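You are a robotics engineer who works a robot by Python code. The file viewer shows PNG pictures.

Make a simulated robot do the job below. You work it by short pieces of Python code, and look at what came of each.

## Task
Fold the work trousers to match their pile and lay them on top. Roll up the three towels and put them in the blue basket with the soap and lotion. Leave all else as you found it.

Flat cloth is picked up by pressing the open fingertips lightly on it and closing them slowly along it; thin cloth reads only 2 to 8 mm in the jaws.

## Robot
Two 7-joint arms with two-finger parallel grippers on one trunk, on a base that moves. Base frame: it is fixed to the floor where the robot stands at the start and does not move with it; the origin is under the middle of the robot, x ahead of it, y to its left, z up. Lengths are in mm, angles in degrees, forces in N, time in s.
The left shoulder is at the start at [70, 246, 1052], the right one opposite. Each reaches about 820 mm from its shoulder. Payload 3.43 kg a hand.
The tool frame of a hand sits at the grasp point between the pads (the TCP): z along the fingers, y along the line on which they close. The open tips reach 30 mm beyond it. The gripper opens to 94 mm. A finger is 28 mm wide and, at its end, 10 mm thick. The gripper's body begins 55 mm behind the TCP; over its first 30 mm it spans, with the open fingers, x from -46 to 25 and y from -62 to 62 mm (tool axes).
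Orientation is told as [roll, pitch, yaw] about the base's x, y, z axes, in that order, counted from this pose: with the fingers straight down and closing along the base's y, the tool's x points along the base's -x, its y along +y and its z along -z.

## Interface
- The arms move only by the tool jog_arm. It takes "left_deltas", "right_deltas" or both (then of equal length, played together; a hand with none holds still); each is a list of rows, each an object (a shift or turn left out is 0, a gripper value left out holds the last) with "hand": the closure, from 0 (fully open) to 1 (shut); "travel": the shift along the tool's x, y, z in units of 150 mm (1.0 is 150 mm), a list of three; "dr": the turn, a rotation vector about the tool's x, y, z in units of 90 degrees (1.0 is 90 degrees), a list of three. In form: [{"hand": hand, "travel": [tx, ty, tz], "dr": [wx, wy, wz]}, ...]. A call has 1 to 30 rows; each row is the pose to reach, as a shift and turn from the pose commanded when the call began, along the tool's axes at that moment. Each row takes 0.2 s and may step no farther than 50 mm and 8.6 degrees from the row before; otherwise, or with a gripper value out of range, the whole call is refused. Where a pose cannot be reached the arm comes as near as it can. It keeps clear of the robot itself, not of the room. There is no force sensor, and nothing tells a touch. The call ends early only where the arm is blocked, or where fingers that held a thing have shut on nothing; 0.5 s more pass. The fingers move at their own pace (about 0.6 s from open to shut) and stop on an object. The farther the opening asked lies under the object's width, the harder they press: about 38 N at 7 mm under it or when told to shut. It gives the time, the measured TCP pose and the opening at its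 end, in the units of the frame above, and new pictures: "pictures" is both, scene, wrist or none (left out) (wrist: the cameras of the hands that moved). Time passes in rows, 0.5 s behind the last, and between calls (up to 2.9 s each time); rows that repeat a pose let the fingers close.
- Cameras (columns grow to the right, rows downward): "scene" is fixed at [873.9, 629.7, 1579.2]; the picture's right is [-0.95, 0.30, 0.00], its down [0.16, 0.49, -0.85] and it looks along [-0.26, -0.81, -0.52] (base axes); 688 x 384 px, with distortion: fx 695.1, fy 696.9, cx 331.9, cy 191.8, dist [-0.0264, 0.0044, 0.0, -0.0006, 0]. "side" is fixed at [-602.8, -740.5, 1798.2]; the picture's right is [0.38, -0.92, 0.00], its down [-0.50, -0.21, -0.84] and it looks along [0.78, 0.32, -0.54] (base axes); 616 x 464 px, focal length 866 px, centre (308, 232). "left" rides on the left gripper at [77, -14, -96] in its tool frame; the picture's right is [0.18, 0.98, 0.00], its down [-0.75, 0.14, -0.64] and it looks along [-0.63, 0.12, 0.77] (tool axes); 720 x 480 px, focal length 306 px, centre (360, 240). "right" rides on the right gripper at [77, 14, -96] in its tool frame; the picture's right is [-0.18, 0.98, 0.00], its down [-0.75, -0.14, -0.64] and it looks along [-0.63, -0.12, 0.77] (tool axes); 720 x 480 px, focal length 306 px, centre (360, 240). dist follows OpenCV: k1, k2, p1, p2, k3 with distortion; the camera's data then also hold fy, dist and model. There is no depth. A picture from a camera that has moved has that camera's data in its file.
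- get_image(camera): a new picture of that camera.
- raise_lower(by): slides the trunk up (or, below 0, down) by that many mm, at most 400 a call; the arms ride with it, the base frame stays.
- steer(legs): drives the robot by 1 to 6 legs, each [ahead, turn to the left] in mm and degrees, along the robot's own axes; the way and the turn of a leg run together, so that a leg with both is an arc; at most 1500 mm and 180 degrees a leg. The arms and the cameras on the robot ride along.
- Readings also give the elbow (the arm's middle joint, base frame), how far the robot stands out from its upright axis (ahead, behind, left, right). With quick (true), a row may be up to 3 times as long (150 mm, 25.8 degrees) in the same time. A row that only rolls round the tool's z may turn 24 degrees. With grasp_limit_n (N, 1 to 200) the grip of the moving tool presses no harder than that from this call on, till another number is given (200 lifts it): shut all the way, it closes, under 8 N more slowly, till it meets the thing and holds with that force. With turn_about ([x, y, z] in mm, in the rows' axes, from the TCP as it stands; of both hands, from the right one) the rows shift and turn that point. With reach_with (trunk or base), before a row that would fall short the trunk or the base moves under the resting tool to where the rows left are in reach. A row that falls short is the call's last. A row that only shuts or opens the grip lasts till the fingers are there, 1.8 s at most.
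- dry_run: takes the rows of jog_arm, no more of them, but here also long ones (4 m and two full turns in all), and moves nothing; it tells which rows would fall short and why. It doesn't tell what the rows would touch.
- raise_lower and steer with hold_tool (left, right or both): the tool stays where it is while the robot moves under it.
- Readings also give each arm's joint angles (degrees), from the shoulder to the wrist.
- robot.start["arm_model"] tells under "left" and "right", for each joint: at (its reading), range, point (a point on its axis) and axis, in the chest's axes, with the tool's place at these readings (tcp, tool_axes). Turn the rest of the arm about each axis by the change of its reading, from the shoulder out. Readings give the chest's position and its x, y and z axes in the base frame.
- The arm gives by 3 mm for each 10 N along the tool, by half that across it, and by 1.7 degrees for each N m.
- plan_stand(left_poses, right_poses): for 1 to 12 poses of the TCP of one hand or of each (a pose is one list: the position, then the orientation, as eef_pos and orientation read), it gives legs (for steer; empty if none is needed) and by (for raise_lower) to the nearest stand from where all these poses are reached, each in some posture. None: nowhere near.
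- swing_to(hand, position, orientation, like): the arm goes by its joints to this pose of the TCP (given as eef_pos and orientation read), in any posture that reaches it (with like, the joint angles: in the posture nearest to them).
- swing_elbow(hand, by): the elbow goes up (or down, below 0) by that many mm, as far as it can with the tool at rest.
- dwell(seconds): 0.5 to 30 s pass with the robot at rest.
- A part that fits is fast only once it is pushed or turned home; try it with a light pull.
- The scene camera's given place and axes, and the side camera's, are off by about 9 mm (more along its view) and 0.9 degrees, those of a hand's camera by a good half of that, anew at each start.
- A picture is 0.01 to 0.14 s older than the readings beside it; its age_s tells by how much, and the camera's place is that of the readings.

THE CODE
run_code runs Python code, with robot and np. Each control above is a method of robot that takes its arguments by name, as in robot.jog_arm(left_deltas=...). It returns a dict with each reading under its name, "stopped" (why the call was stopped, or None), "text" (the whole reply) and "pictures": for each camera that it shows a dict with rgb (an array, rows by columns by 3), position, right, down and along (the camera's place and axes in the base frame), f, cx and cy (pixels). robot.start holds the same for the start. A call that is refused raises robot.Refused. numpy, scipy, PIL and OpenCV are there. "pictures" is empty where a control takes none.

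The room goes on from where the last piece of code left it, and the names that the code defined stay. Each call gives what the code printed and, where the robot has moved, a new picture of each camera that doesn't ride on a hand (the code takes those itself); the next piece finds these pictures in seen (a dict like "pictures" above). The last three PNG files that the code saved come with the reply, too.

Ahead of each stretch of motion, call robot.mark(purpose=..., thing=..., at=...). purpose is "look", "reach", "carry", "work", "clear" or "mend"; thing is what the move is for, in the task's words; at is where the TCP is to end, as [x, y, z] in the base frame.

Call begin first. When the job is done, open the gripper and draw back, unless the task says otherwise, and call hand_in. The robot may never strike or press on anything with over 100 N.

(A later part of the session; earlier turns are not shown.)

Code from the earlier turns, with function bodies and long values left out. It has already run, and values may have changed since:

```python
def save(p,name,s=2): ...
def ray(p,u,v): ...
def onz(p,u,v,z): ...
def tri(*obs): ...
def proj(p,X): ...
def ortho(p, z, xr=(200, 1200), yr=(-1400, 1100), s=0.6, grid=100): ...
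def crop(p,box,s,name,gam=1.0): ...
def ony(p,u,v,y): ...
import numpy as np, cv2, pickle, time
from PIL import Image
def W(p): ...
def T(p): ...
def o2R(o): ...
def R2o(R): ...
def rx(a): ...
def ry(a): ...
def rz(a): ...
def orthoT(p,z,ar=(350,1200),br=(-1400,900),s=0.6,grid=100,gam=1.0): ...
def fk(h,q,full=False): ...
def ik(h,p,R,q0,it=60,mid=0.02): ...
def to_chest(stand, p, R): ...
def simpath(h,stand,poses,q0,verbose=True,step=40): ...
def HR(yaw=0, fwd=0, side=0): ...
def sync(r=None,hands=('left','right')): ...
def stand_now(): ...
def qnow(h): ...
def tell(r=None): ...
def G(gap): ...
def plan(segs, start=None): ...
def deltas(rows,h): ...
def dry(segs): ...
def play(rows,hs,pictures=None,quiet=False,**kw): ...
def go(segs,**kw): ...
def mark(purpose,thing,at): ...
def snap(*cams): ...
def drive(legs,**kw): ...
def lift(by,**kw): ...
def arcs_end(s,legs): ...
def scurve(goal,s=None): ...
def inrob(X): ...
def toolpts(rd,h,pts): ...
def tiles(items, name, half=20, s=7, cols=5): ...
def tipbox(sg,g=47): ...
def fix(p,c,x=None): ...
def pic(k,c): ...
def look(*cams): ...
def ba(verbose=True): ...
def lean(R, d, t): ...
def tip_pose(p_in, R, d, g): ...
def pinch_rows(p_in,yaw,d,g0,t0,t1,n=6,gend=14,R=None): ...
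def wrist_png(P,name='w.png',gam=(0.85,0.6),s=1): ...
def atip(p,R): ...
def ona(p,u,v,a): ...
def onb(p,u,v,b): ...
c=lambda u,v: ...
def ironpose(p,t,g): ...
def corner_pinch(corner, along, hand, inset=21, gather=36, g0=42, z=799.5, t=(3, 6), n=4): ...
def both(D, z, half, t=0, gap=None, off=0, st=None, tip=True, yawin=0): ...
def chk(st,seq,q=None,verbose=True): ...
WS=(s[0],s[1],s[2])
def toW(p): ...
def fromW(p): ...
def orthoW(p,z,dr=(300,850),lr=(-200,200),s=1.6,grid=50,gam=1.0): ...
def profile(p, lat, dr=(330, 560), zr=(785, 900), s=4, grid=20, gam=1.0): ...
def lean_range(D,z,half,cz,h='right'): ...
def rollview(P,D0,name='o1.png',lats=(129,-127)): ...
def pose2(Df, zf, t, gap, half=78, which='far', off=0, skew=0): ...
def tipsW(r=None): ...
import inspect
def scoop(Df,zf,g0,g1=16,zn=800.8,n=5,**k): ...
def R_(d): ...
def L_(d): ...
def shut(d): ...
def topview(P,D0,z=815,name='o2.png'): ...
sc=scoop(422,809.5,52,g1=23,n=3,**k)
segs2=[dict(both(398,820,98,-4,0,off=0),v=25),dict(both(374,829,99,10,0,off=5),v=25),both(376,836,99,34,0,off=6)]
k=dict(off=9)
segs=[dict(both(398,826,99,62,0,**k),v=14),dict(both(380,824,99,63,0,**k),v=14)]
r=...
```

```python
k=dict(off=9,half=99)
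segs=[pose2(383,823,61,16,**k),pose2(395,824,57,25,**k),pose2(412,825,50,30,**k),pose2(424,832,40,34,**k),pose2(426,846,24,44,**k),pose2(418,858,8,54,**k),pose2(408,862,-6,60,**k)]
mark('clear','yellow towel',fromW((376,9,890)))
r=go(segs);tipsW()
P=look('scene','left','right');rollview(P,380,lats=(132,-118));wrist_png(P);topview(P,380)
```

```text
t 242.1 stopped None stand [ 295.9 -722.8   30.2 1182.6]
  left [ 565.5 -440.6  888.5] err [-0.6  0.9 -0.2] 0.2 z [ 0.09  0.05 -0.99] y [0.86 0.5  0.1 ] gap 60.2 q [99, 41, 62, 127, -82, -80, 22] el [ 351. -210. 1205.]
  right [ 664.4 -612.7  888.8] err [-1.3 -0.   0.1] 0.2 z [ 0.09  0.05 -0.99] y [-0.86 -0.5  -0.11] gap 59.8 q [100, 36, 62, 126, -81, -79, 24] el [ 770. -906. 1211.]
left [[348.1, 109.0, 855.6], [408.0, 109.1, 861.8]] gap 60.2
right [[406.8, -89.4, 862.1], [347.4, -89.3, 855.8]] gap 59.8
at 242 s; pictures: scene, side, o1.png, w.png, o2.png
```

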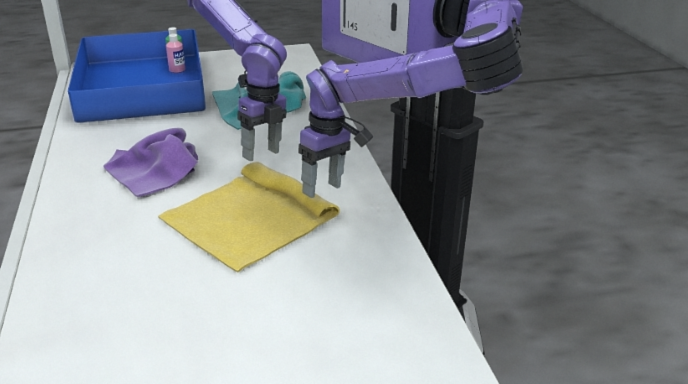

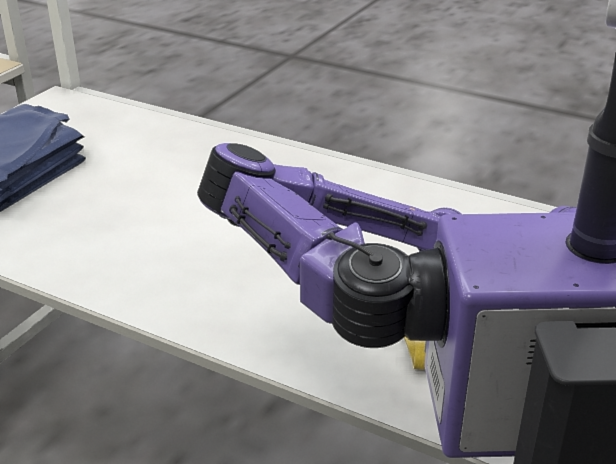

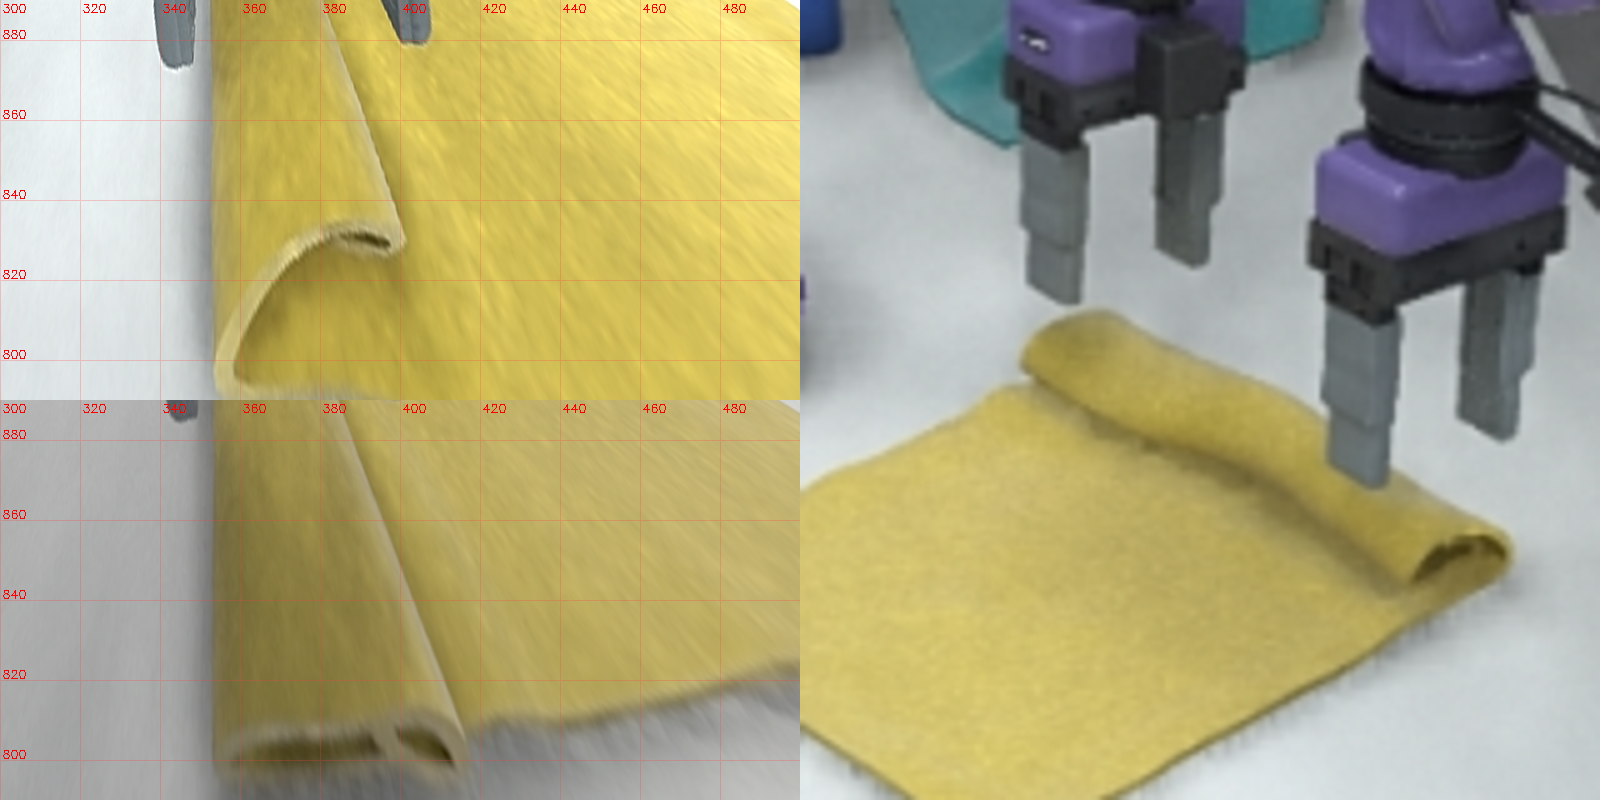

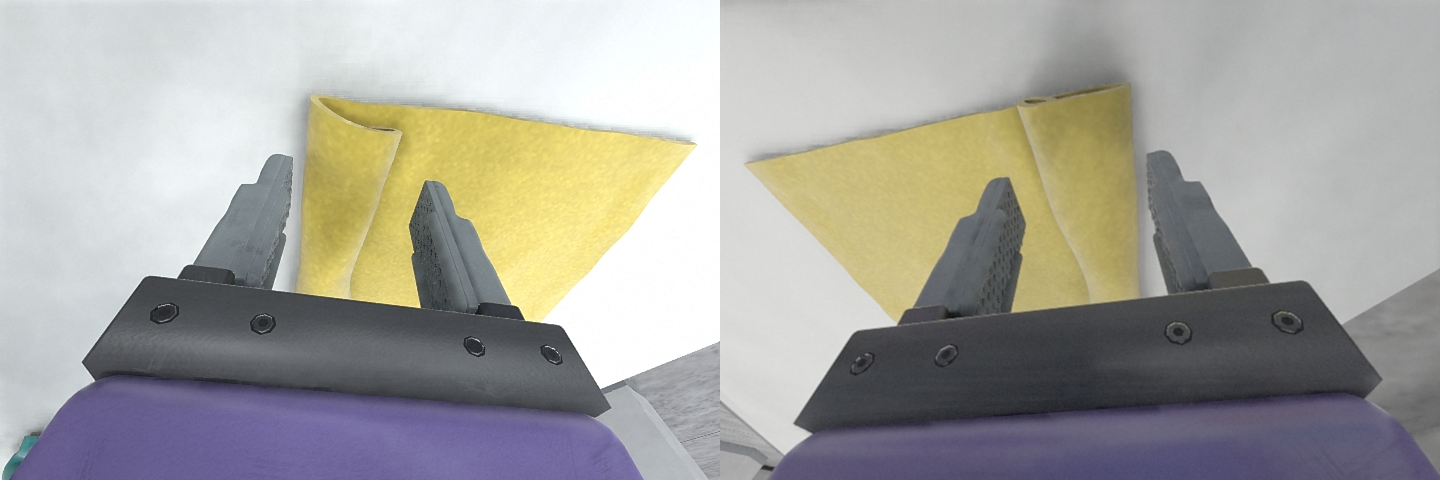

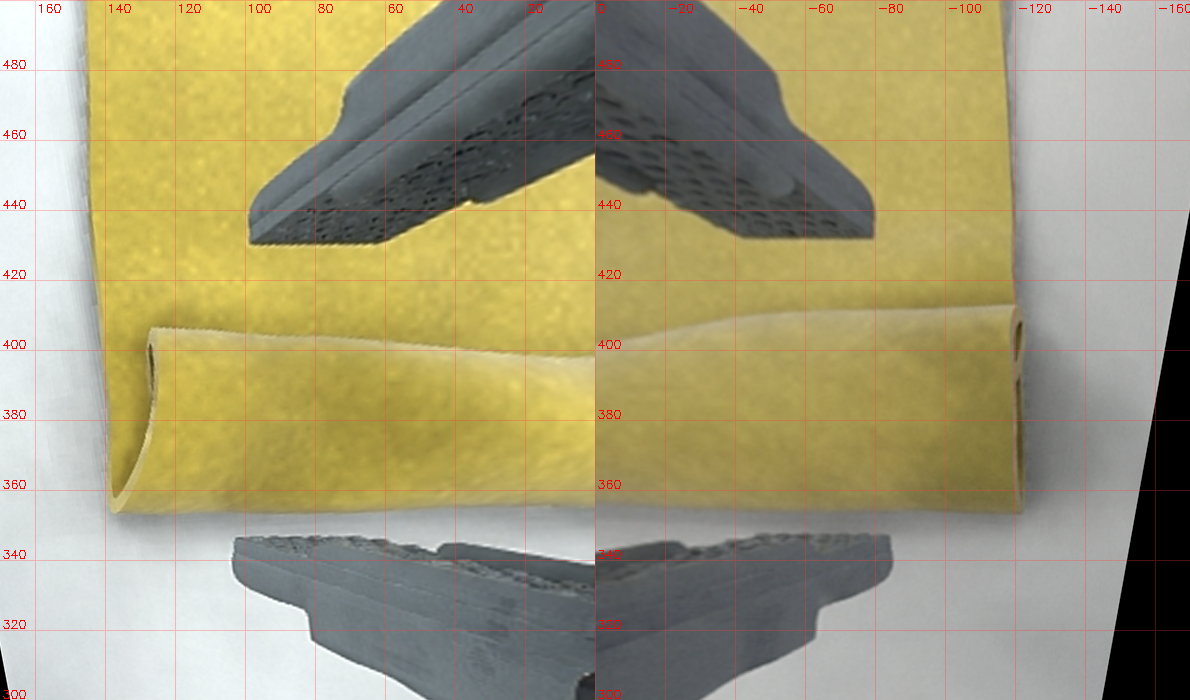

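```python
k=dict(off=6,half=97,skew=-3.5)
sc=scoop(396,813,54,g1=27,n=3,**k)
segs=[dict(pose2(398,842,-11,56,**k),v=25),dict(sc[0],v=12)]+sc[1:]+[shut(pose2(396,813.5,-8,21,**k))]
k=dict(off=12)
segs2=[both(378,822,97,2,0,off=8),both(376,832,98,24,0,off=11),both(380,833,98,44,0,**k),both(388,829,98,60,0,**k),both(394,828,98,61,0,**k)]
r=dry(segs+segs2)
if 'every row' in r['text']:
    mark('work','yellow towel',fromW((420,12,843)))
    r=go(segs+segs2);tipsW()
    P=look('scene','left','right');rollview(P,400,lats=(138,-114));wrist_png(P)
```

```text
every row is in reach
t 246.7 stopped None stand [ 295.7 -723.    30.2 1184. ]
  left [ 603.9 -416.9  842. ] err [-0.3  0.2 -0.5] 0.5 z [-0.75 -0.44 -0.49] y [ 0.42  0.25 -0.87] gap 9.1 q [79, 10, 57, 51, 11, -135, -5] el [ 463. -312. 1114.]
  right [ 701.7 -586.3  842.6] err [-1.   0.2  0.1] 0.2 z [-0.76 -0.44 -0.49] y [-0.42 -0.24  0.87] gap 10.2 q [78, 6, 58, 48, 13, -137, -3] el [ 726. -764. 1109.]
left [[391.8, 110.3, 831.2], [396.2, 110.4, 823.3]] gap 9.1
right [[395.8, -85.3, 823.6], [390.8, -85.3, 832.5]] gap 10.2
at 247 s; pictures: scene, side, o1.png, w.png
```

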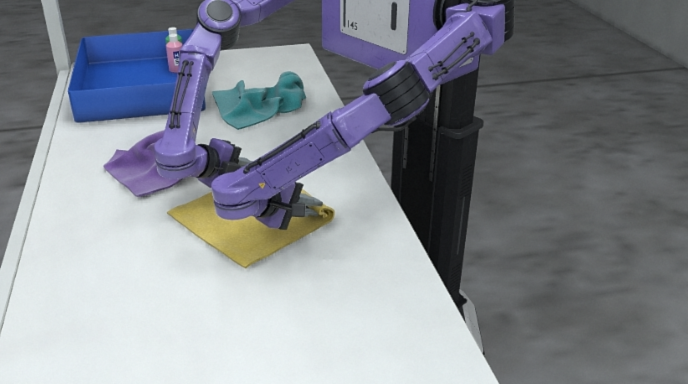

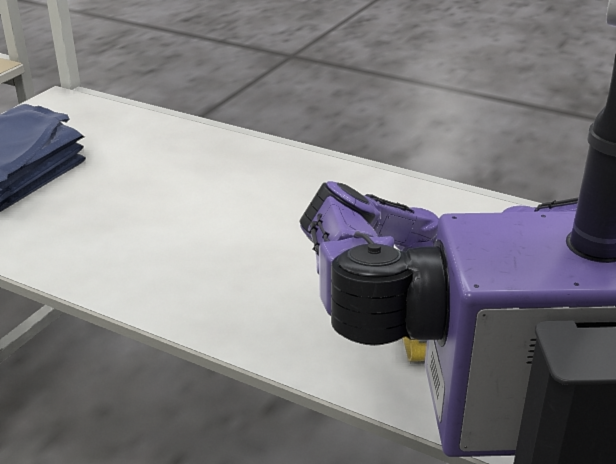

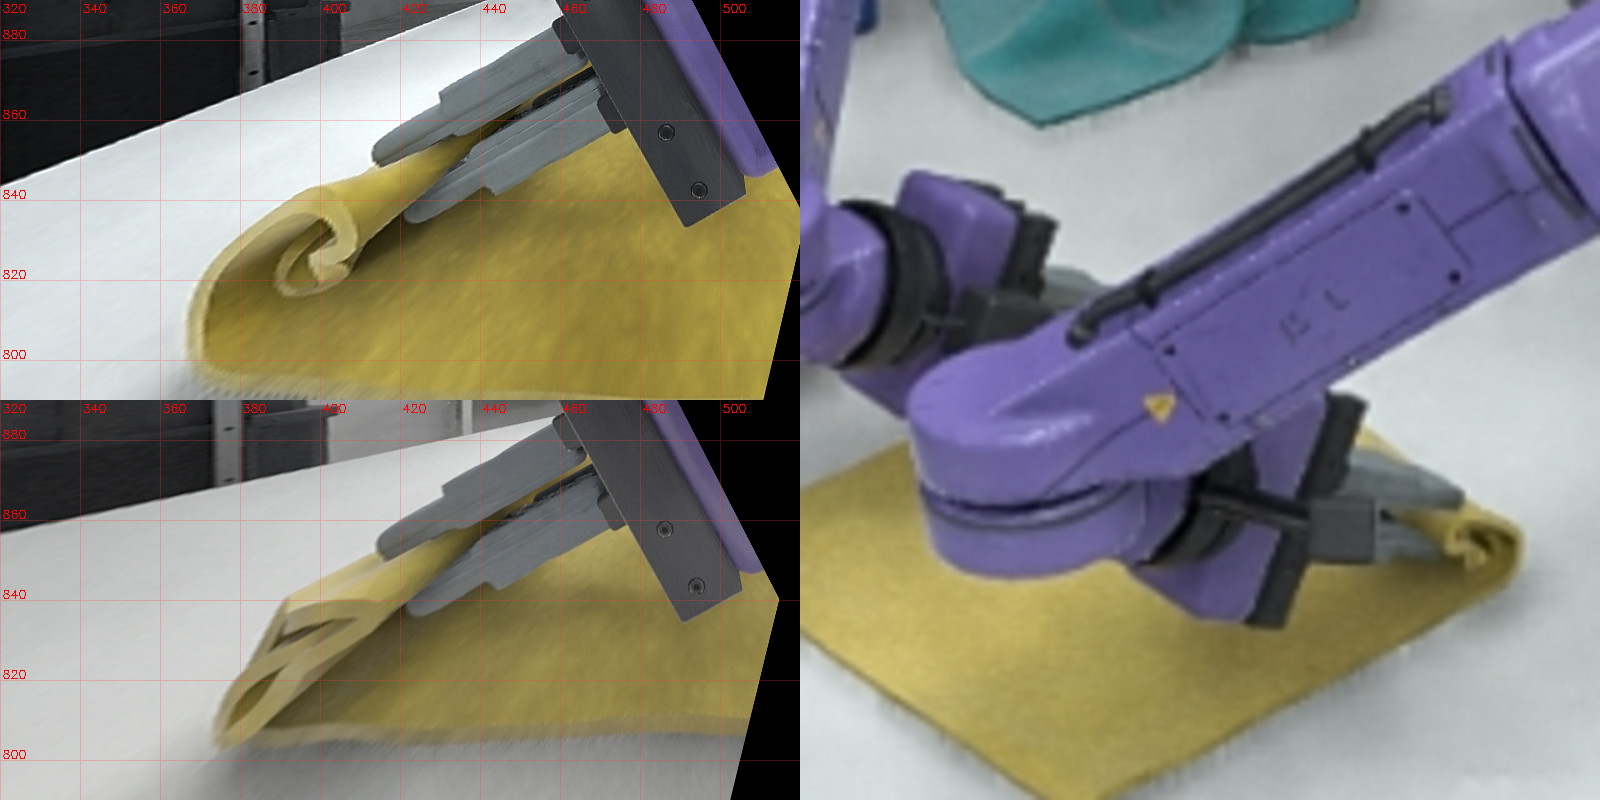

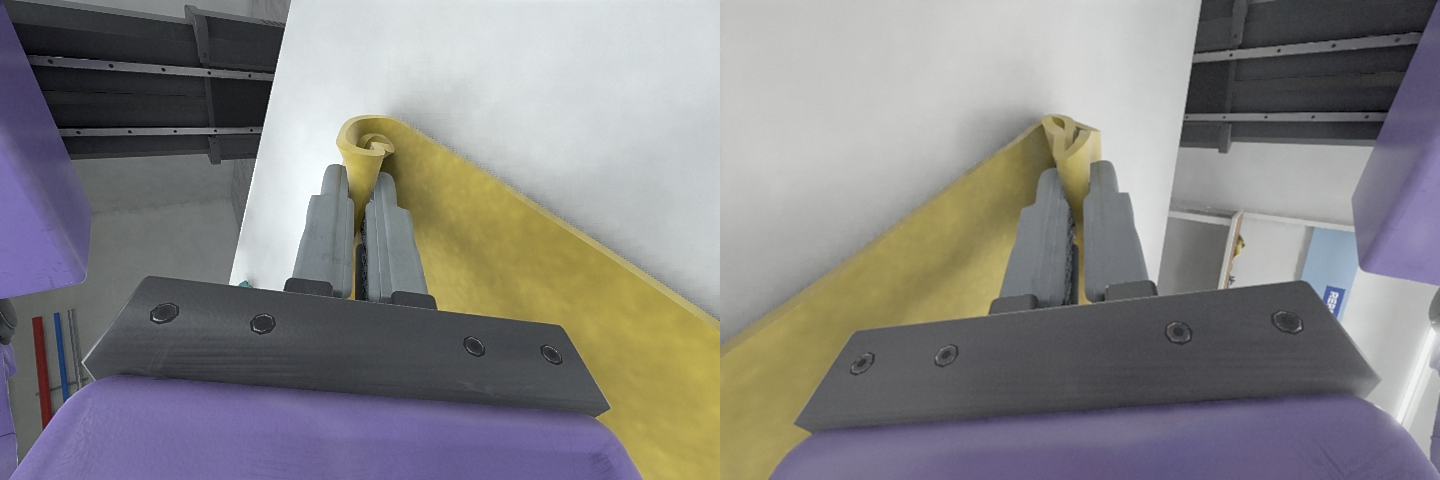

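```python
k=dict(off=12,half=98)
segs=[both(402,827,98,60,0,off=12),pose2(406,824,59,18,**k),pose2(418,825,56,28,**k),pose2(436,826,49,34,**k),pose2(450,833,39,38,**k),pose2(450,848,23,48,**k),pose2(442,860,7,58,**k),pose2(432,866,-8,64,**k)]
mark('clear','yellow towel',fromW((398,12,892)))
r=go(segs);tipsW()
P=look('scene','left','right');rollview(P,400,lats=(138,-116));wrist_png(P);topview(P,400,z=818)
```

```text
t 249.7 stopped None stand [ 295.9 -722.8   30.2 1183.1]
  left [ 583.  -428.3  890.9] err [-0.4  0.9 -0.4] 0.3 z [ 0.12  0.07 -0.99] y [0.86 0.49 0.14] gap 64.0 q [103, 39, 58, 125, -83, -76, 19] el [ 359. -216. 1224.]
  right [ 680.9 -598.2  891.1] err [-1.   0.4 -0.2] 0.2 z [ 0.12  0.07 -0.99] y [-0.86 -0.5  -0.14] gap 63.7 q [105, 32, 57, 122, -81, -73, 22] el [ 766. -890. 1234.]
left [[368.9, 111.0, 856.6], [432.2, 110.8, 865.8]] gap 64.0
right [[431.1, -85.1, 865.8], [368.0, -85.0, 857.0]] gap 63.7
at 250 s; pictures: scene, side, o1.png, w.png, o2.png
```

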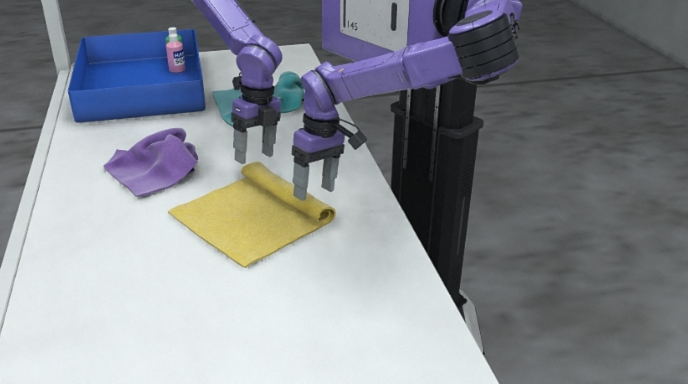

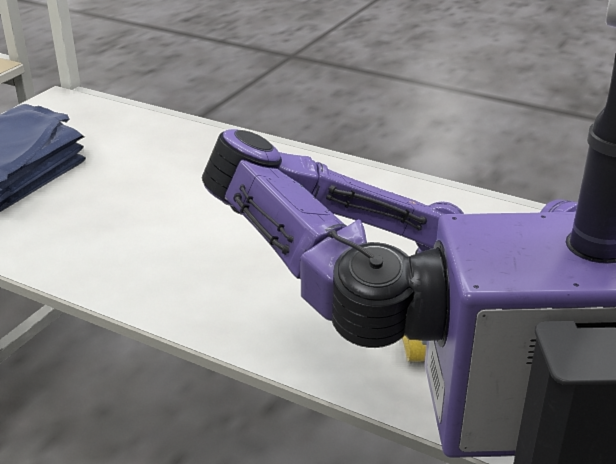

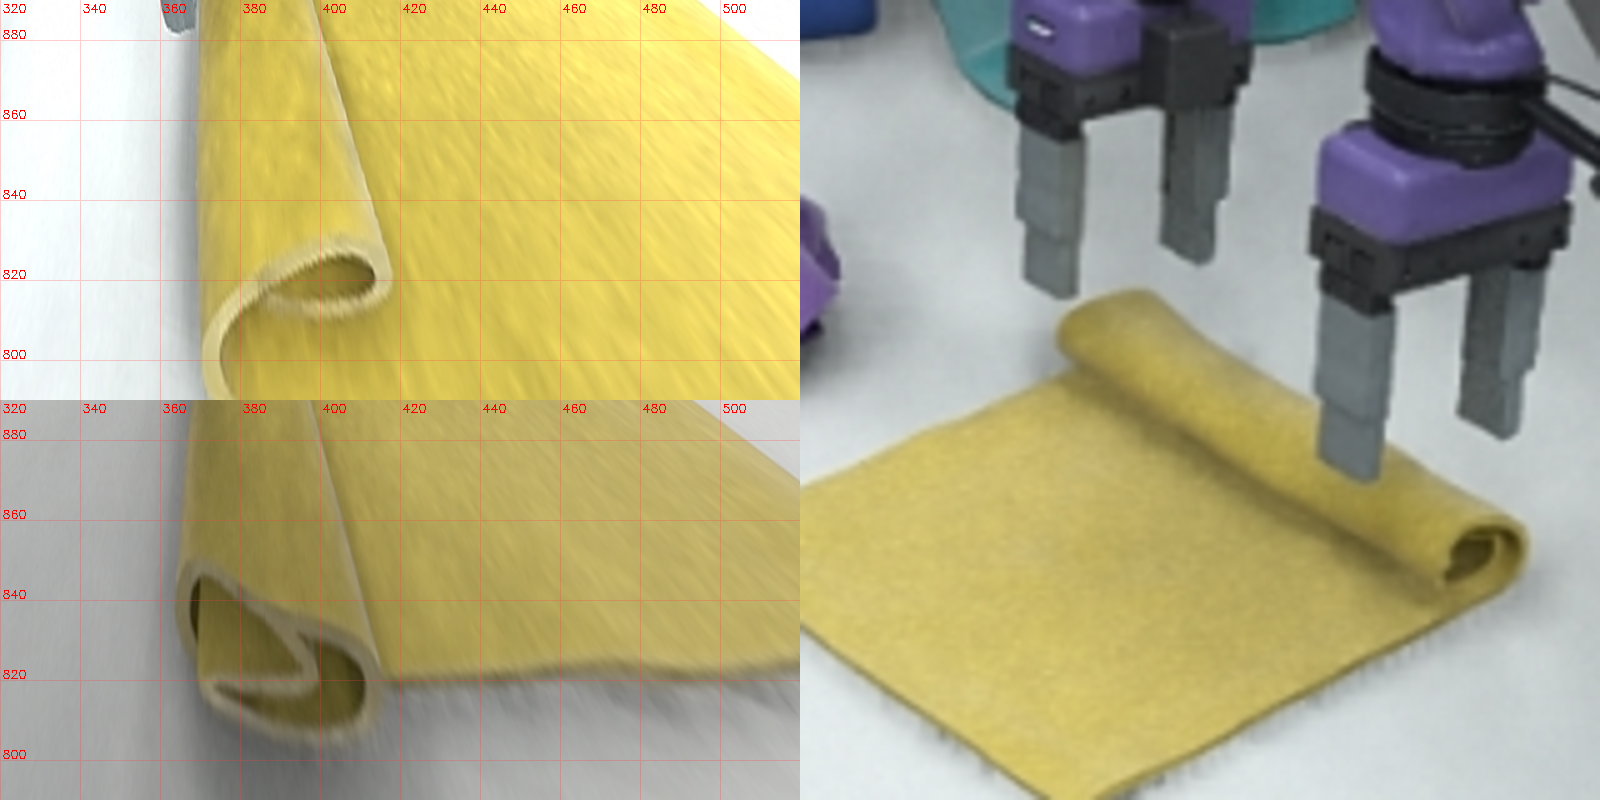

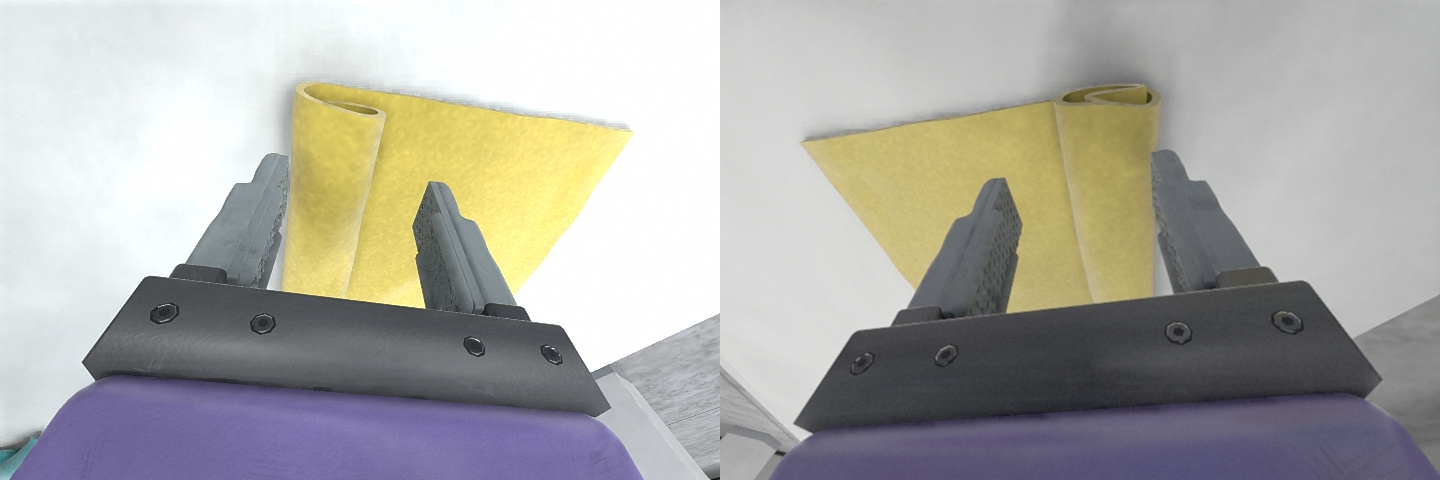

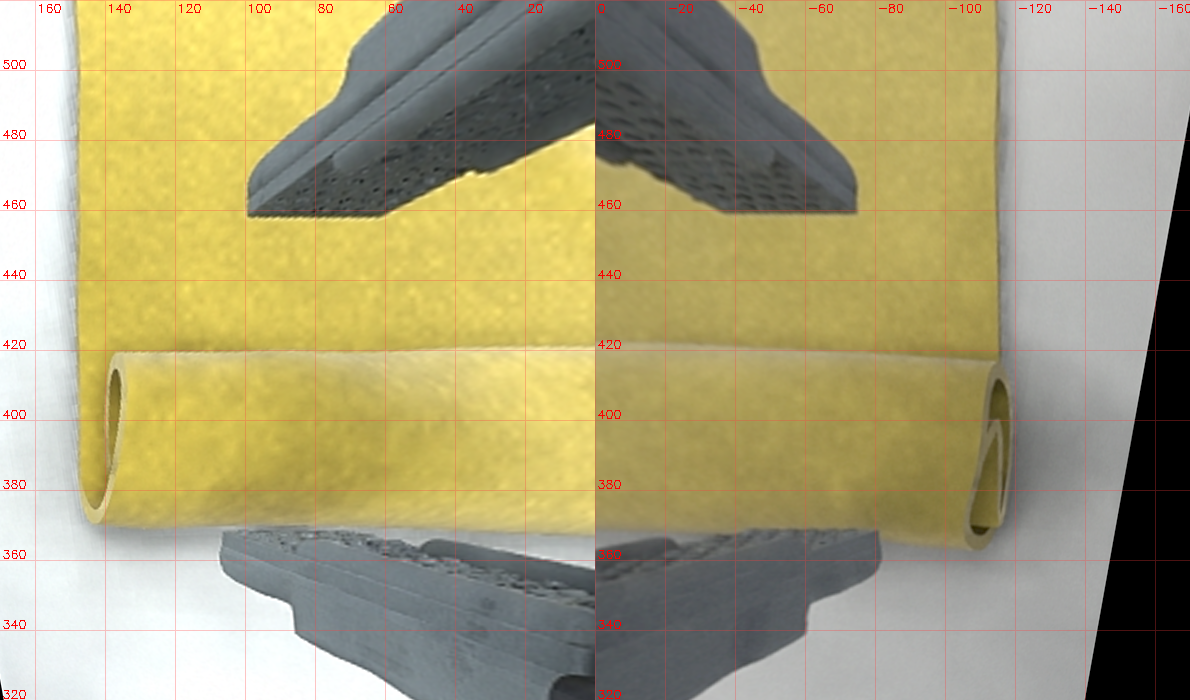

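```python
k=dict(off=15,half=74)
segs=[dict(pose2(378,852,-2,36,**k),v=35),dict(pose2(374,833,0,36,**k),v=12),dict(pose2(444,831,0,36,**k),v=16)]
r=dry(segs+[pose2(520,832,0,36,**k)])
if 'every row' in r['text']:
    mark('work','yellow towel',fromW((426,15,861)))
    r=go(segs);tipsW()
    P=look('scene','left','right');rollview(P,430,lats=(143,-114));wrist_png(P)
```

```text
every row is in reach
t 252.0 stopped None stand [ 296.  -722.9   30.2 1181.6]
  left [ 619.  -431.9  860.8] err [-0.7  0.5 -0.2] 0.4 z [-0.  0. -1.] y [0.87 0.5  0.  ] gap 36.0 q [97, 31, 61, 110, -72, -76, 8] el [ 394. -233. 1200.]
  right [ 693.3 -560.6  860.9] err [-0.8 -0.3 -0.1] 0.2 z [-0. -0. -1.] y [-0.87 -0.5   0.  ] gap 35.7 q [98, 25, 60, 106, -70, -74, 10] el [ 766. -850. 1205.]
left [[407.7, 90.0, 830.8], [443.7, 89.8, 830.8]] gap 36.0
right [[442.9, -59.0, 830.9], [407.2, -58.9, 830.9]] gap 35.7
at 252 s; pictures: scene, side, o1.png, w.png
```

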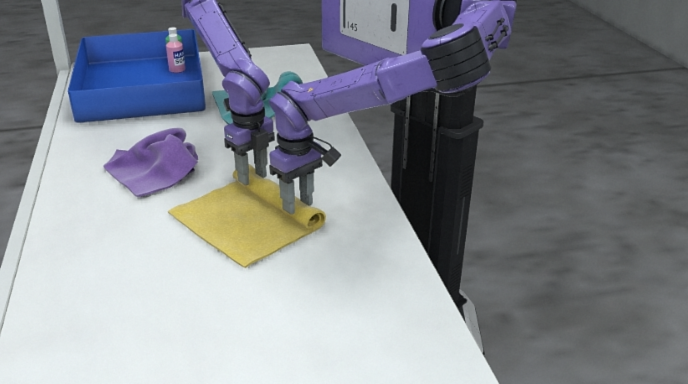

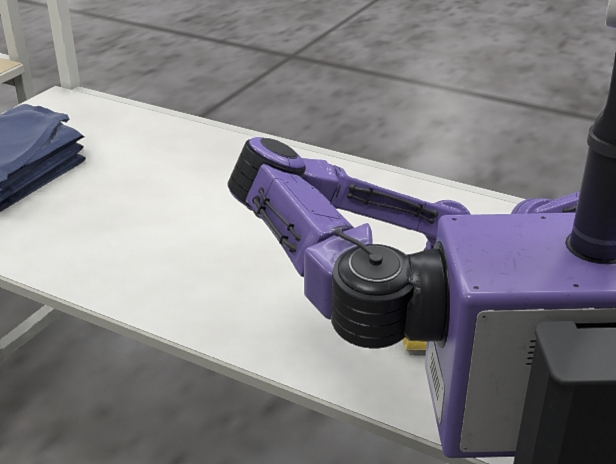

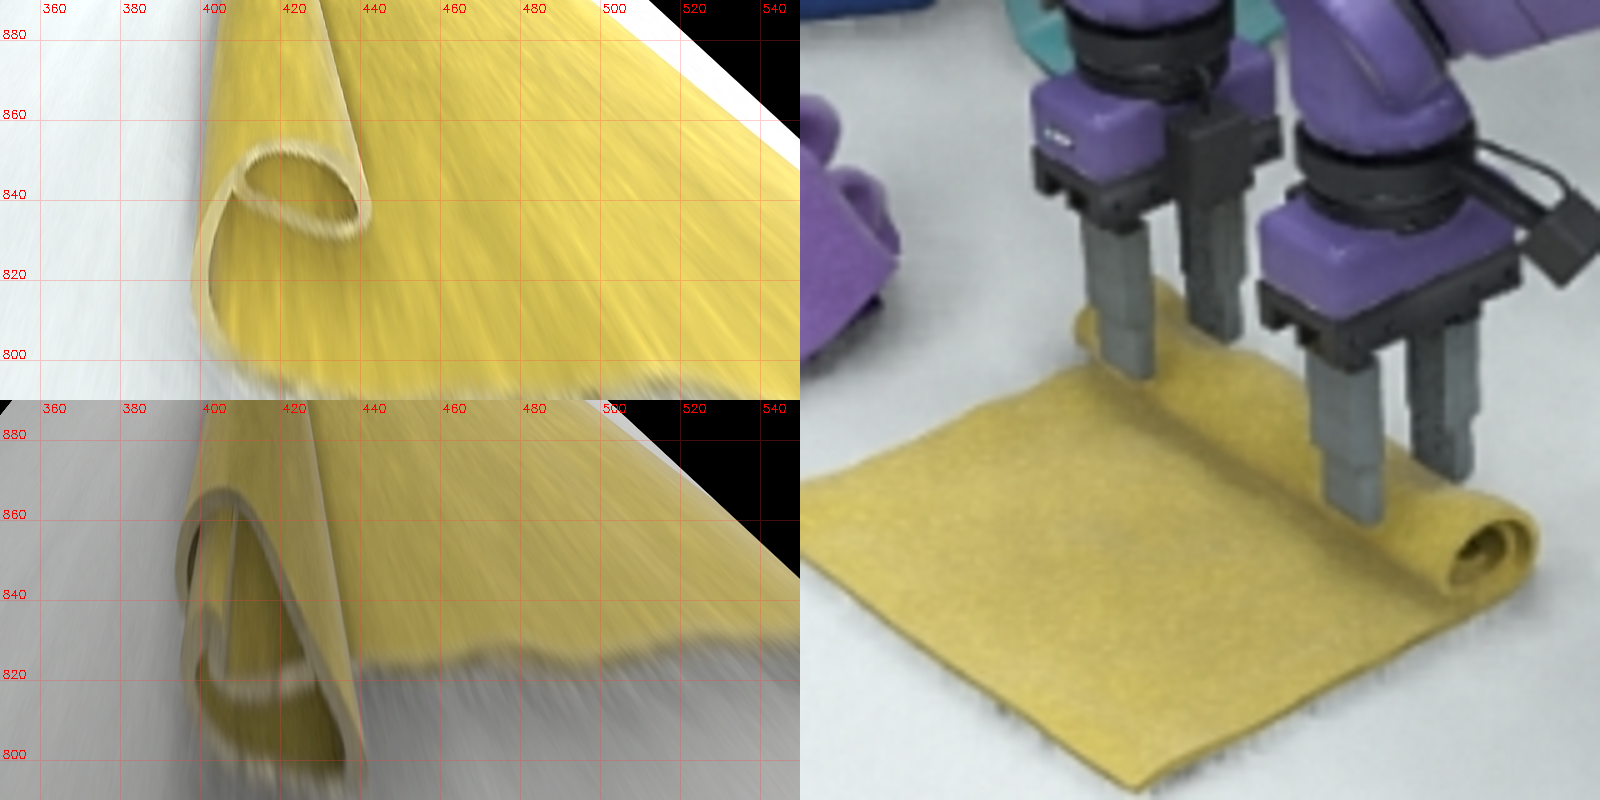

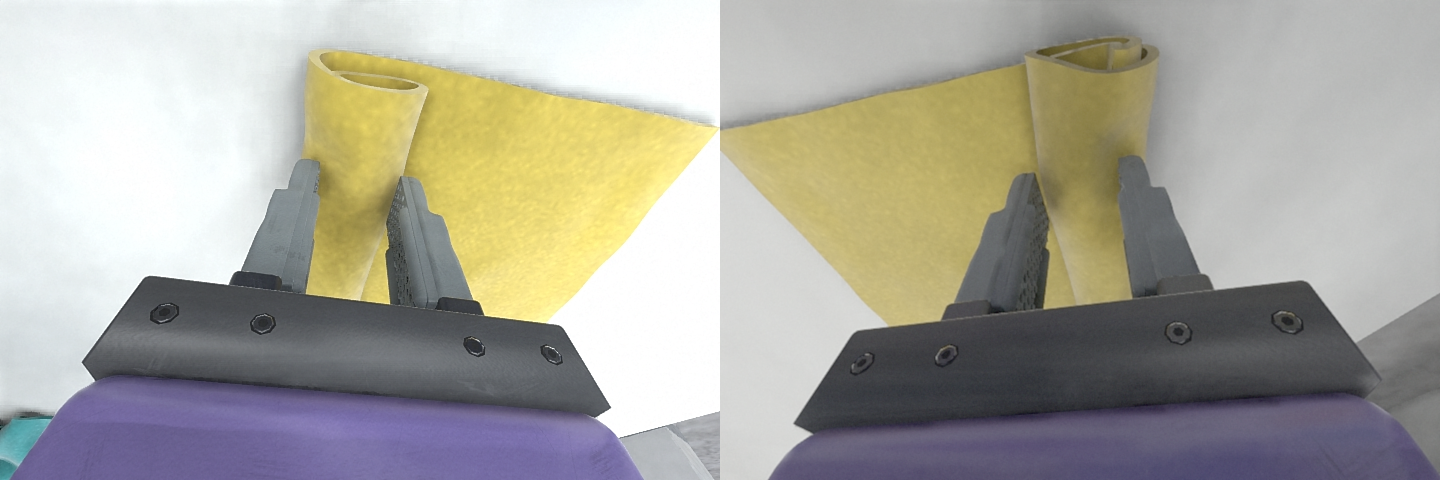

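```python
k=dict(off=15,half=74)
segs=[dict(pose2(502,832,0,36,**k),v=20),dict(pose2(506,850,0,36,**k),v=20),dict(pose2(470,860,0,36,**k),v=40),dict(pose2(432,856,0,36,**k),v=40)]
mark('work','yellow towel',fromW((484,15,862)))
r=go(segs);tipsW()
P=look('scene','left','right');rollview(P,450,lats=(143,-114));wrist_png(P);topview(P,450,z=820)
```

```text
t 254.7 stopped None stand [ 295.7 -723.    30.2 1182.8]
  left [ 609.1 -437.6  885.9] err [-0.2  0.7 -0.1] 0.2 z [ 0. -0. -1.] y [0.87 0.5  0.  ] gap 36.0 q [100, 33, 62, 114, -70, -78, 10] el [ 384. -228. 1212.]
  right [ 683.  -566.2  885.8] err [-0.7  0.1 -0.2] 0.2 z [ 0. -0. -1.] y [-0.87 -0.5  -0.  ] gap 35.7 q [101, 27, 61, 111, -68, -76, 13] el [ 766. -859. 1219.]
left [[396.2, 89.8, 855.9], [432.2, 89.7, 855.9]] gap 36.0
right [[431.3, -58.7, 855.8], [395.6, -58.5, 855.8]] gap 35.7
at 255 s; pictures: scene, side, o1.png, w.png, o2.png
```

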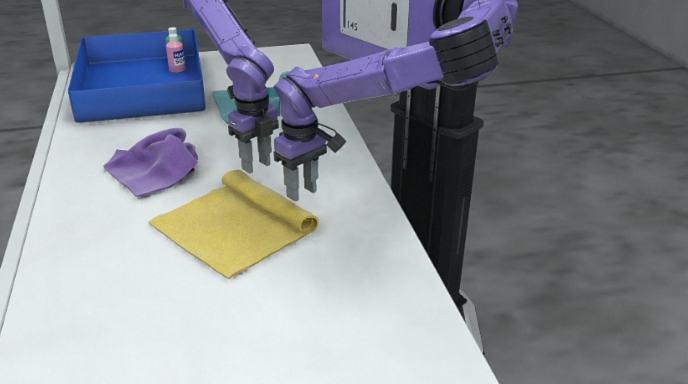

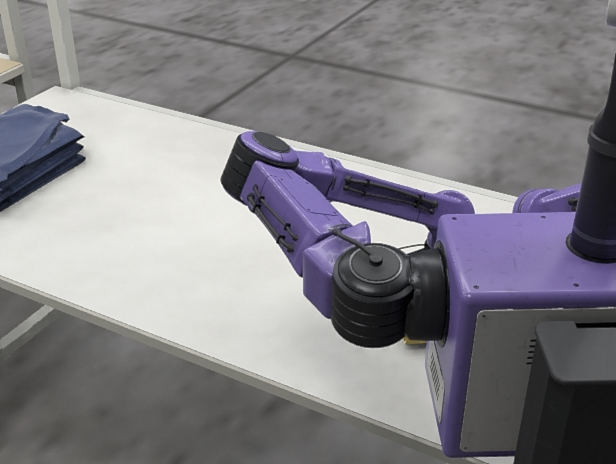

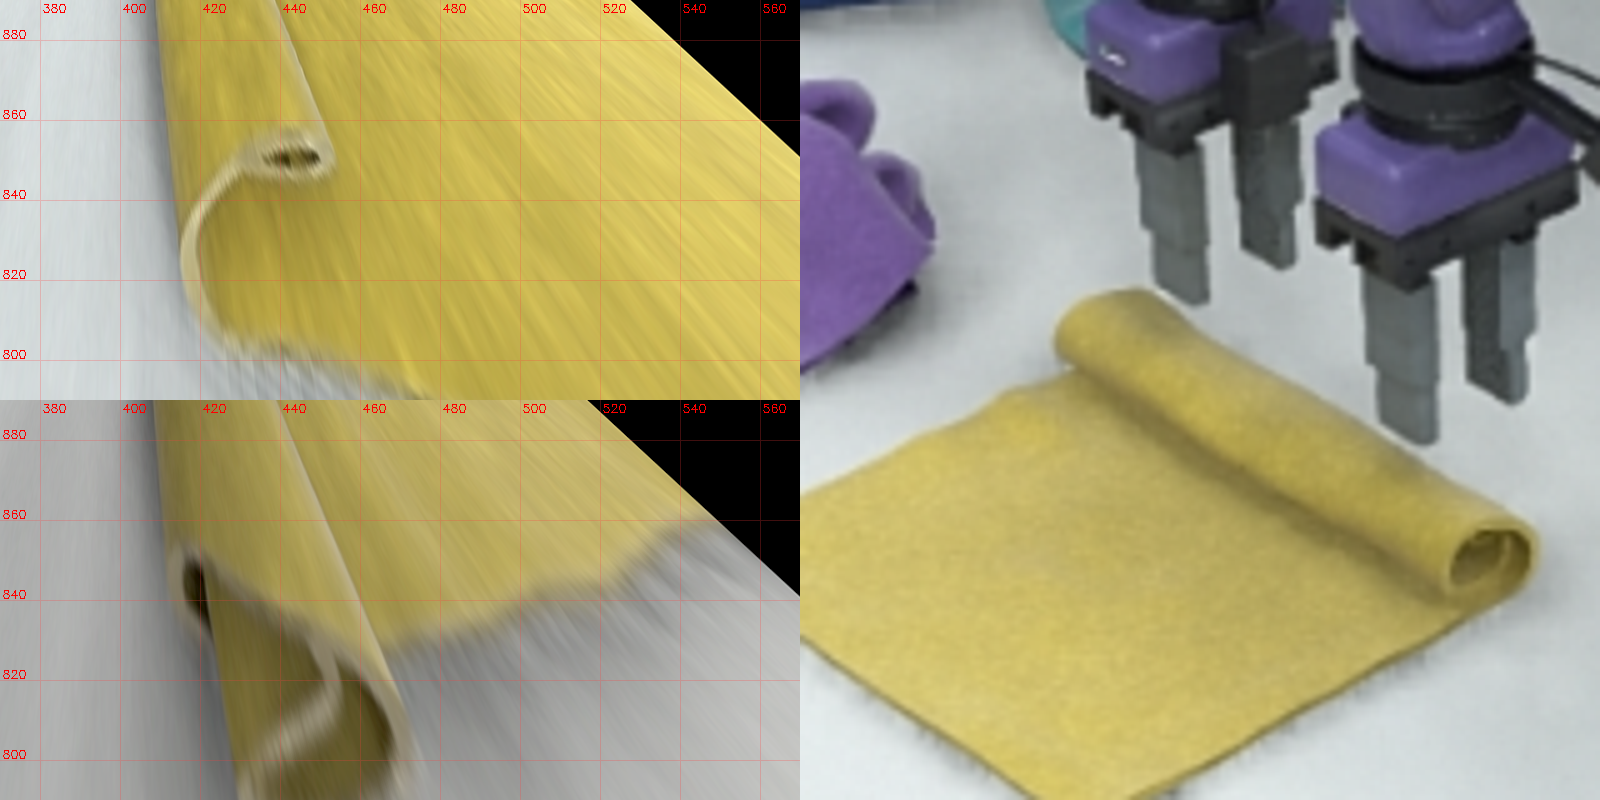

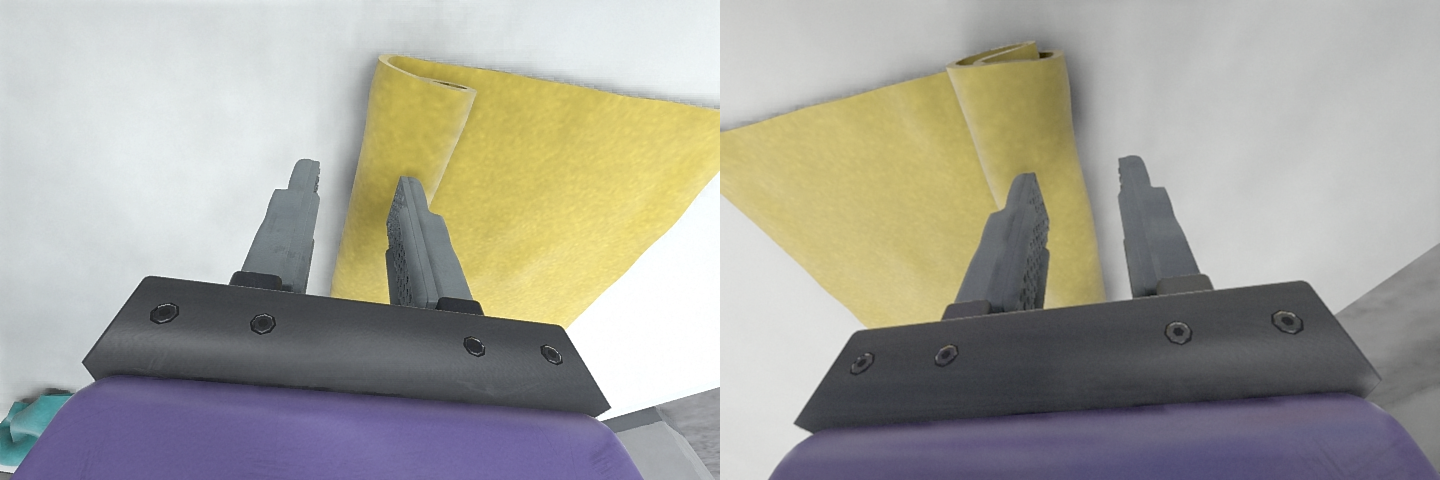

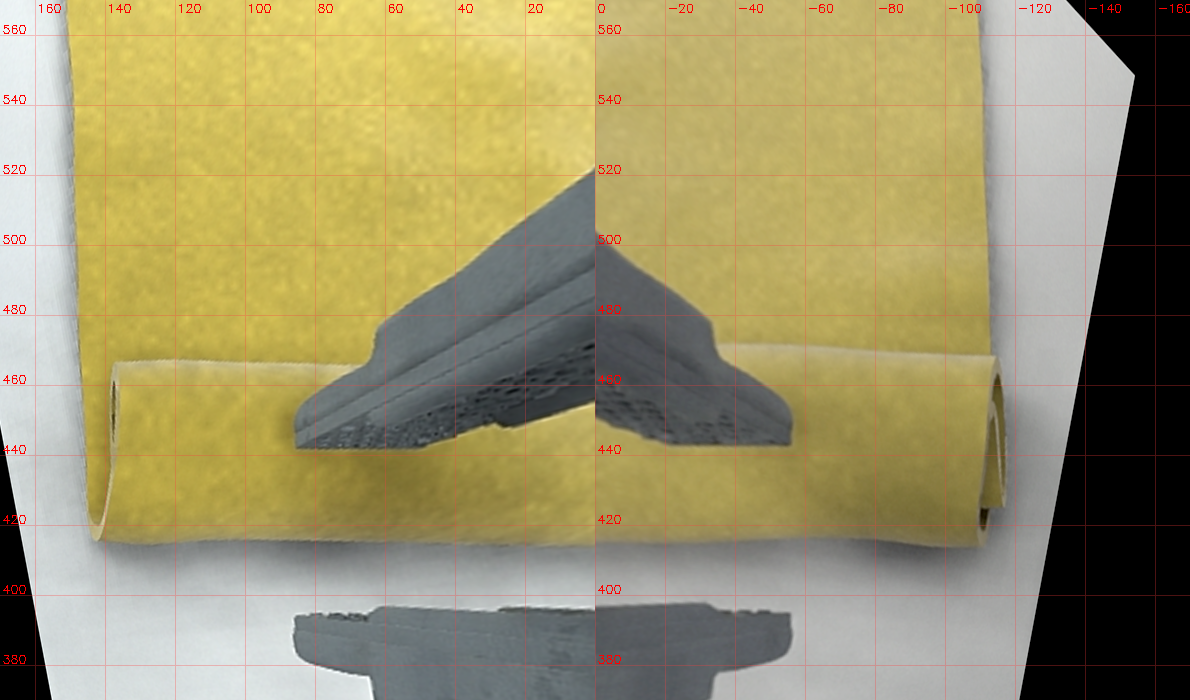

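```python
def palm(Dt,zp,t=-86,gap=62,half=66,off=15):
    # hands lying flat, fingers ahead; (Dt,zp) is the outer tip edge of the lower finger
    Q=rz(WS[2]);o=np.array([WS[0],WS[1],0]);out={}
    for h,s in(('left',1),('right',-1)):
        Rl=lean(HR(-s*90),(1,0),t)
        sg=-np.sign(Rl[:,1]@np.array([np.cos(np.radians(t)),0,-np.sin(np.radians(t))]))
        p=np.array([Dt,off+s*half,zp])-Rl@np.array([0,sg*(gap/2+10),30.])
        out[h]=(o+Q@p,Q@Rl,gap)
    return out
print({h:toW(v[0]).round(1) for h,v in palm(452,832).items()})
segs=[palm(420,856,-30,44),palm(440,854,-60,54),palm(452,848),palm(452,832),palm(570,832),palm(690,834),palm(690,860),palm(575,850),palm(575,835),palm(790,837)]
r=dry(segs)
Image.fromarray(orthoW(P['scene'],803,dr=(330,760),lr=(-250,200),s=2,grid=50)).save('o3.png')
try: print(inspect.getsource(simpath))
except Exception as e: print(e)
```

```text
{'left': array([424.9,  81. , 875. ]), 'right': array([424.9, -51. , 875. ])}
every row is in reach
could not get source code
at 255 s; pictures: scene, side, o3.png
```

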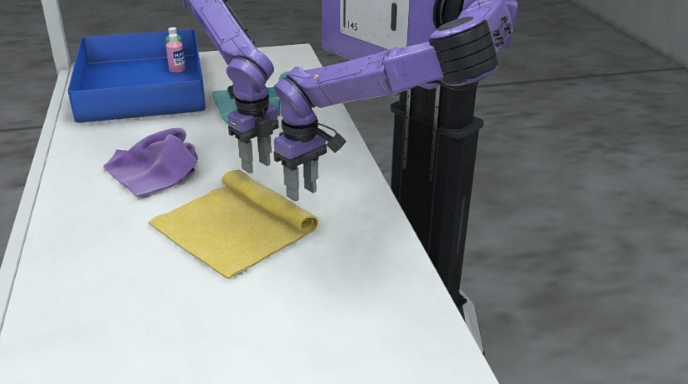

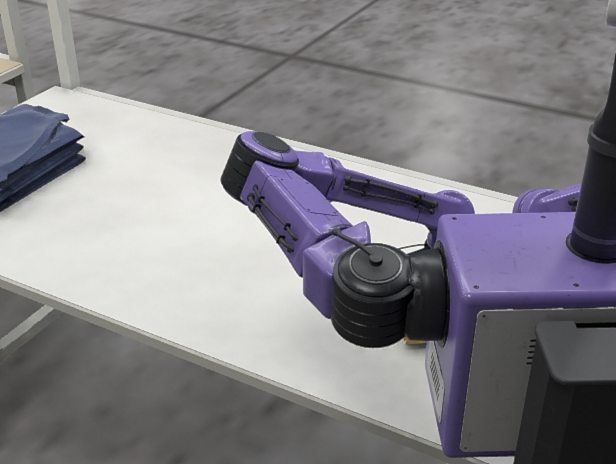

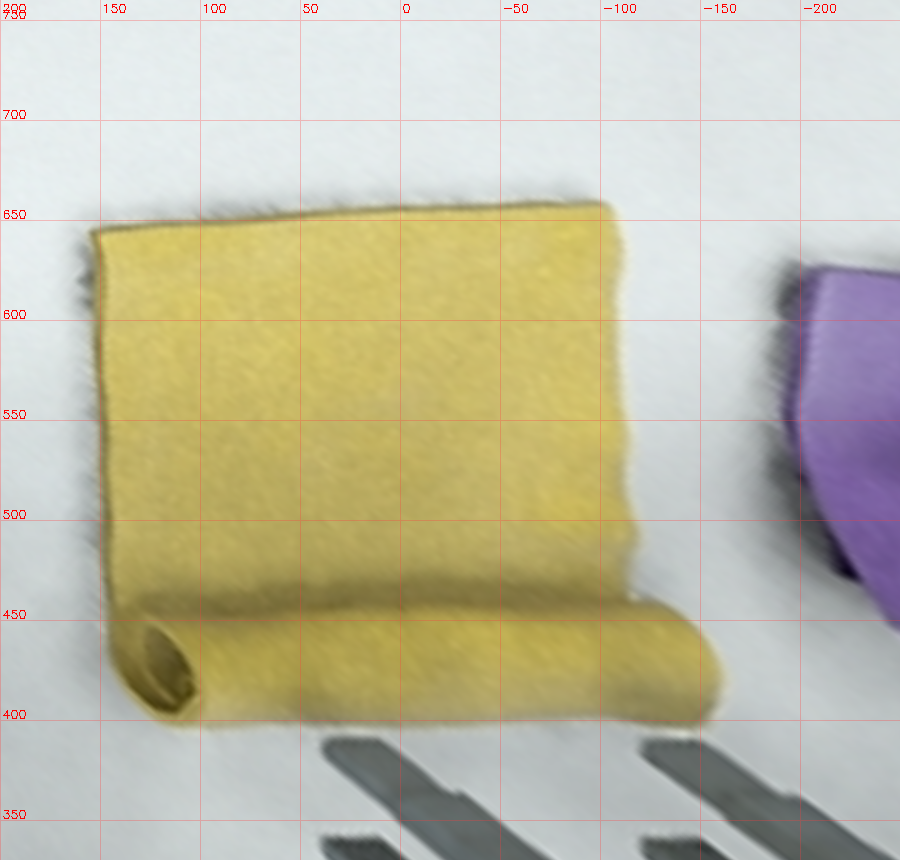

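```python
segs=[palm(408,858,-28,44),palm(432,856,-58,54),palm(452,848)]
mark('reach','yellow towel',fromW((425,15,890)))
r=go(segs);tipsW()
P=look();rollview(P,430,lats=(143,-112));wrist_png(P)
```

```text
t 257.8 stopped None stand [ 295.9 -722.9   30.2 1183.9]
  left [ 622.7 -439.   890.8] err [-0.1  0.8 -0.2] 0.2 z [ 0.86  0.5  -0.07] y [0.06 0.03 1.  ] gap 62.1 q [78, 20, 44, 120, -146, -143, 94] el [ 423. -269. 1106.]
  right [ 688.2 -553.5  890.5] err [-1.   0.4 -0.5] 0.2 z [ 0.86  0.5  -0.07] y [-0.06 -0.03 -1.  ] gap 62.7 q [82, 10, 42, 117, -130, -149, 105] el [ 739. -783. 1123.]
left [[453.1, 81.8, 857.8], [457.2, 81.8, 919.8]] gap 62.1
right [[456.4, -50.3, 919.7], [452.1, -50.2, 857.2]] gap 62.7
at 258 s; pictures: scene, side, o1.png, w.png
```

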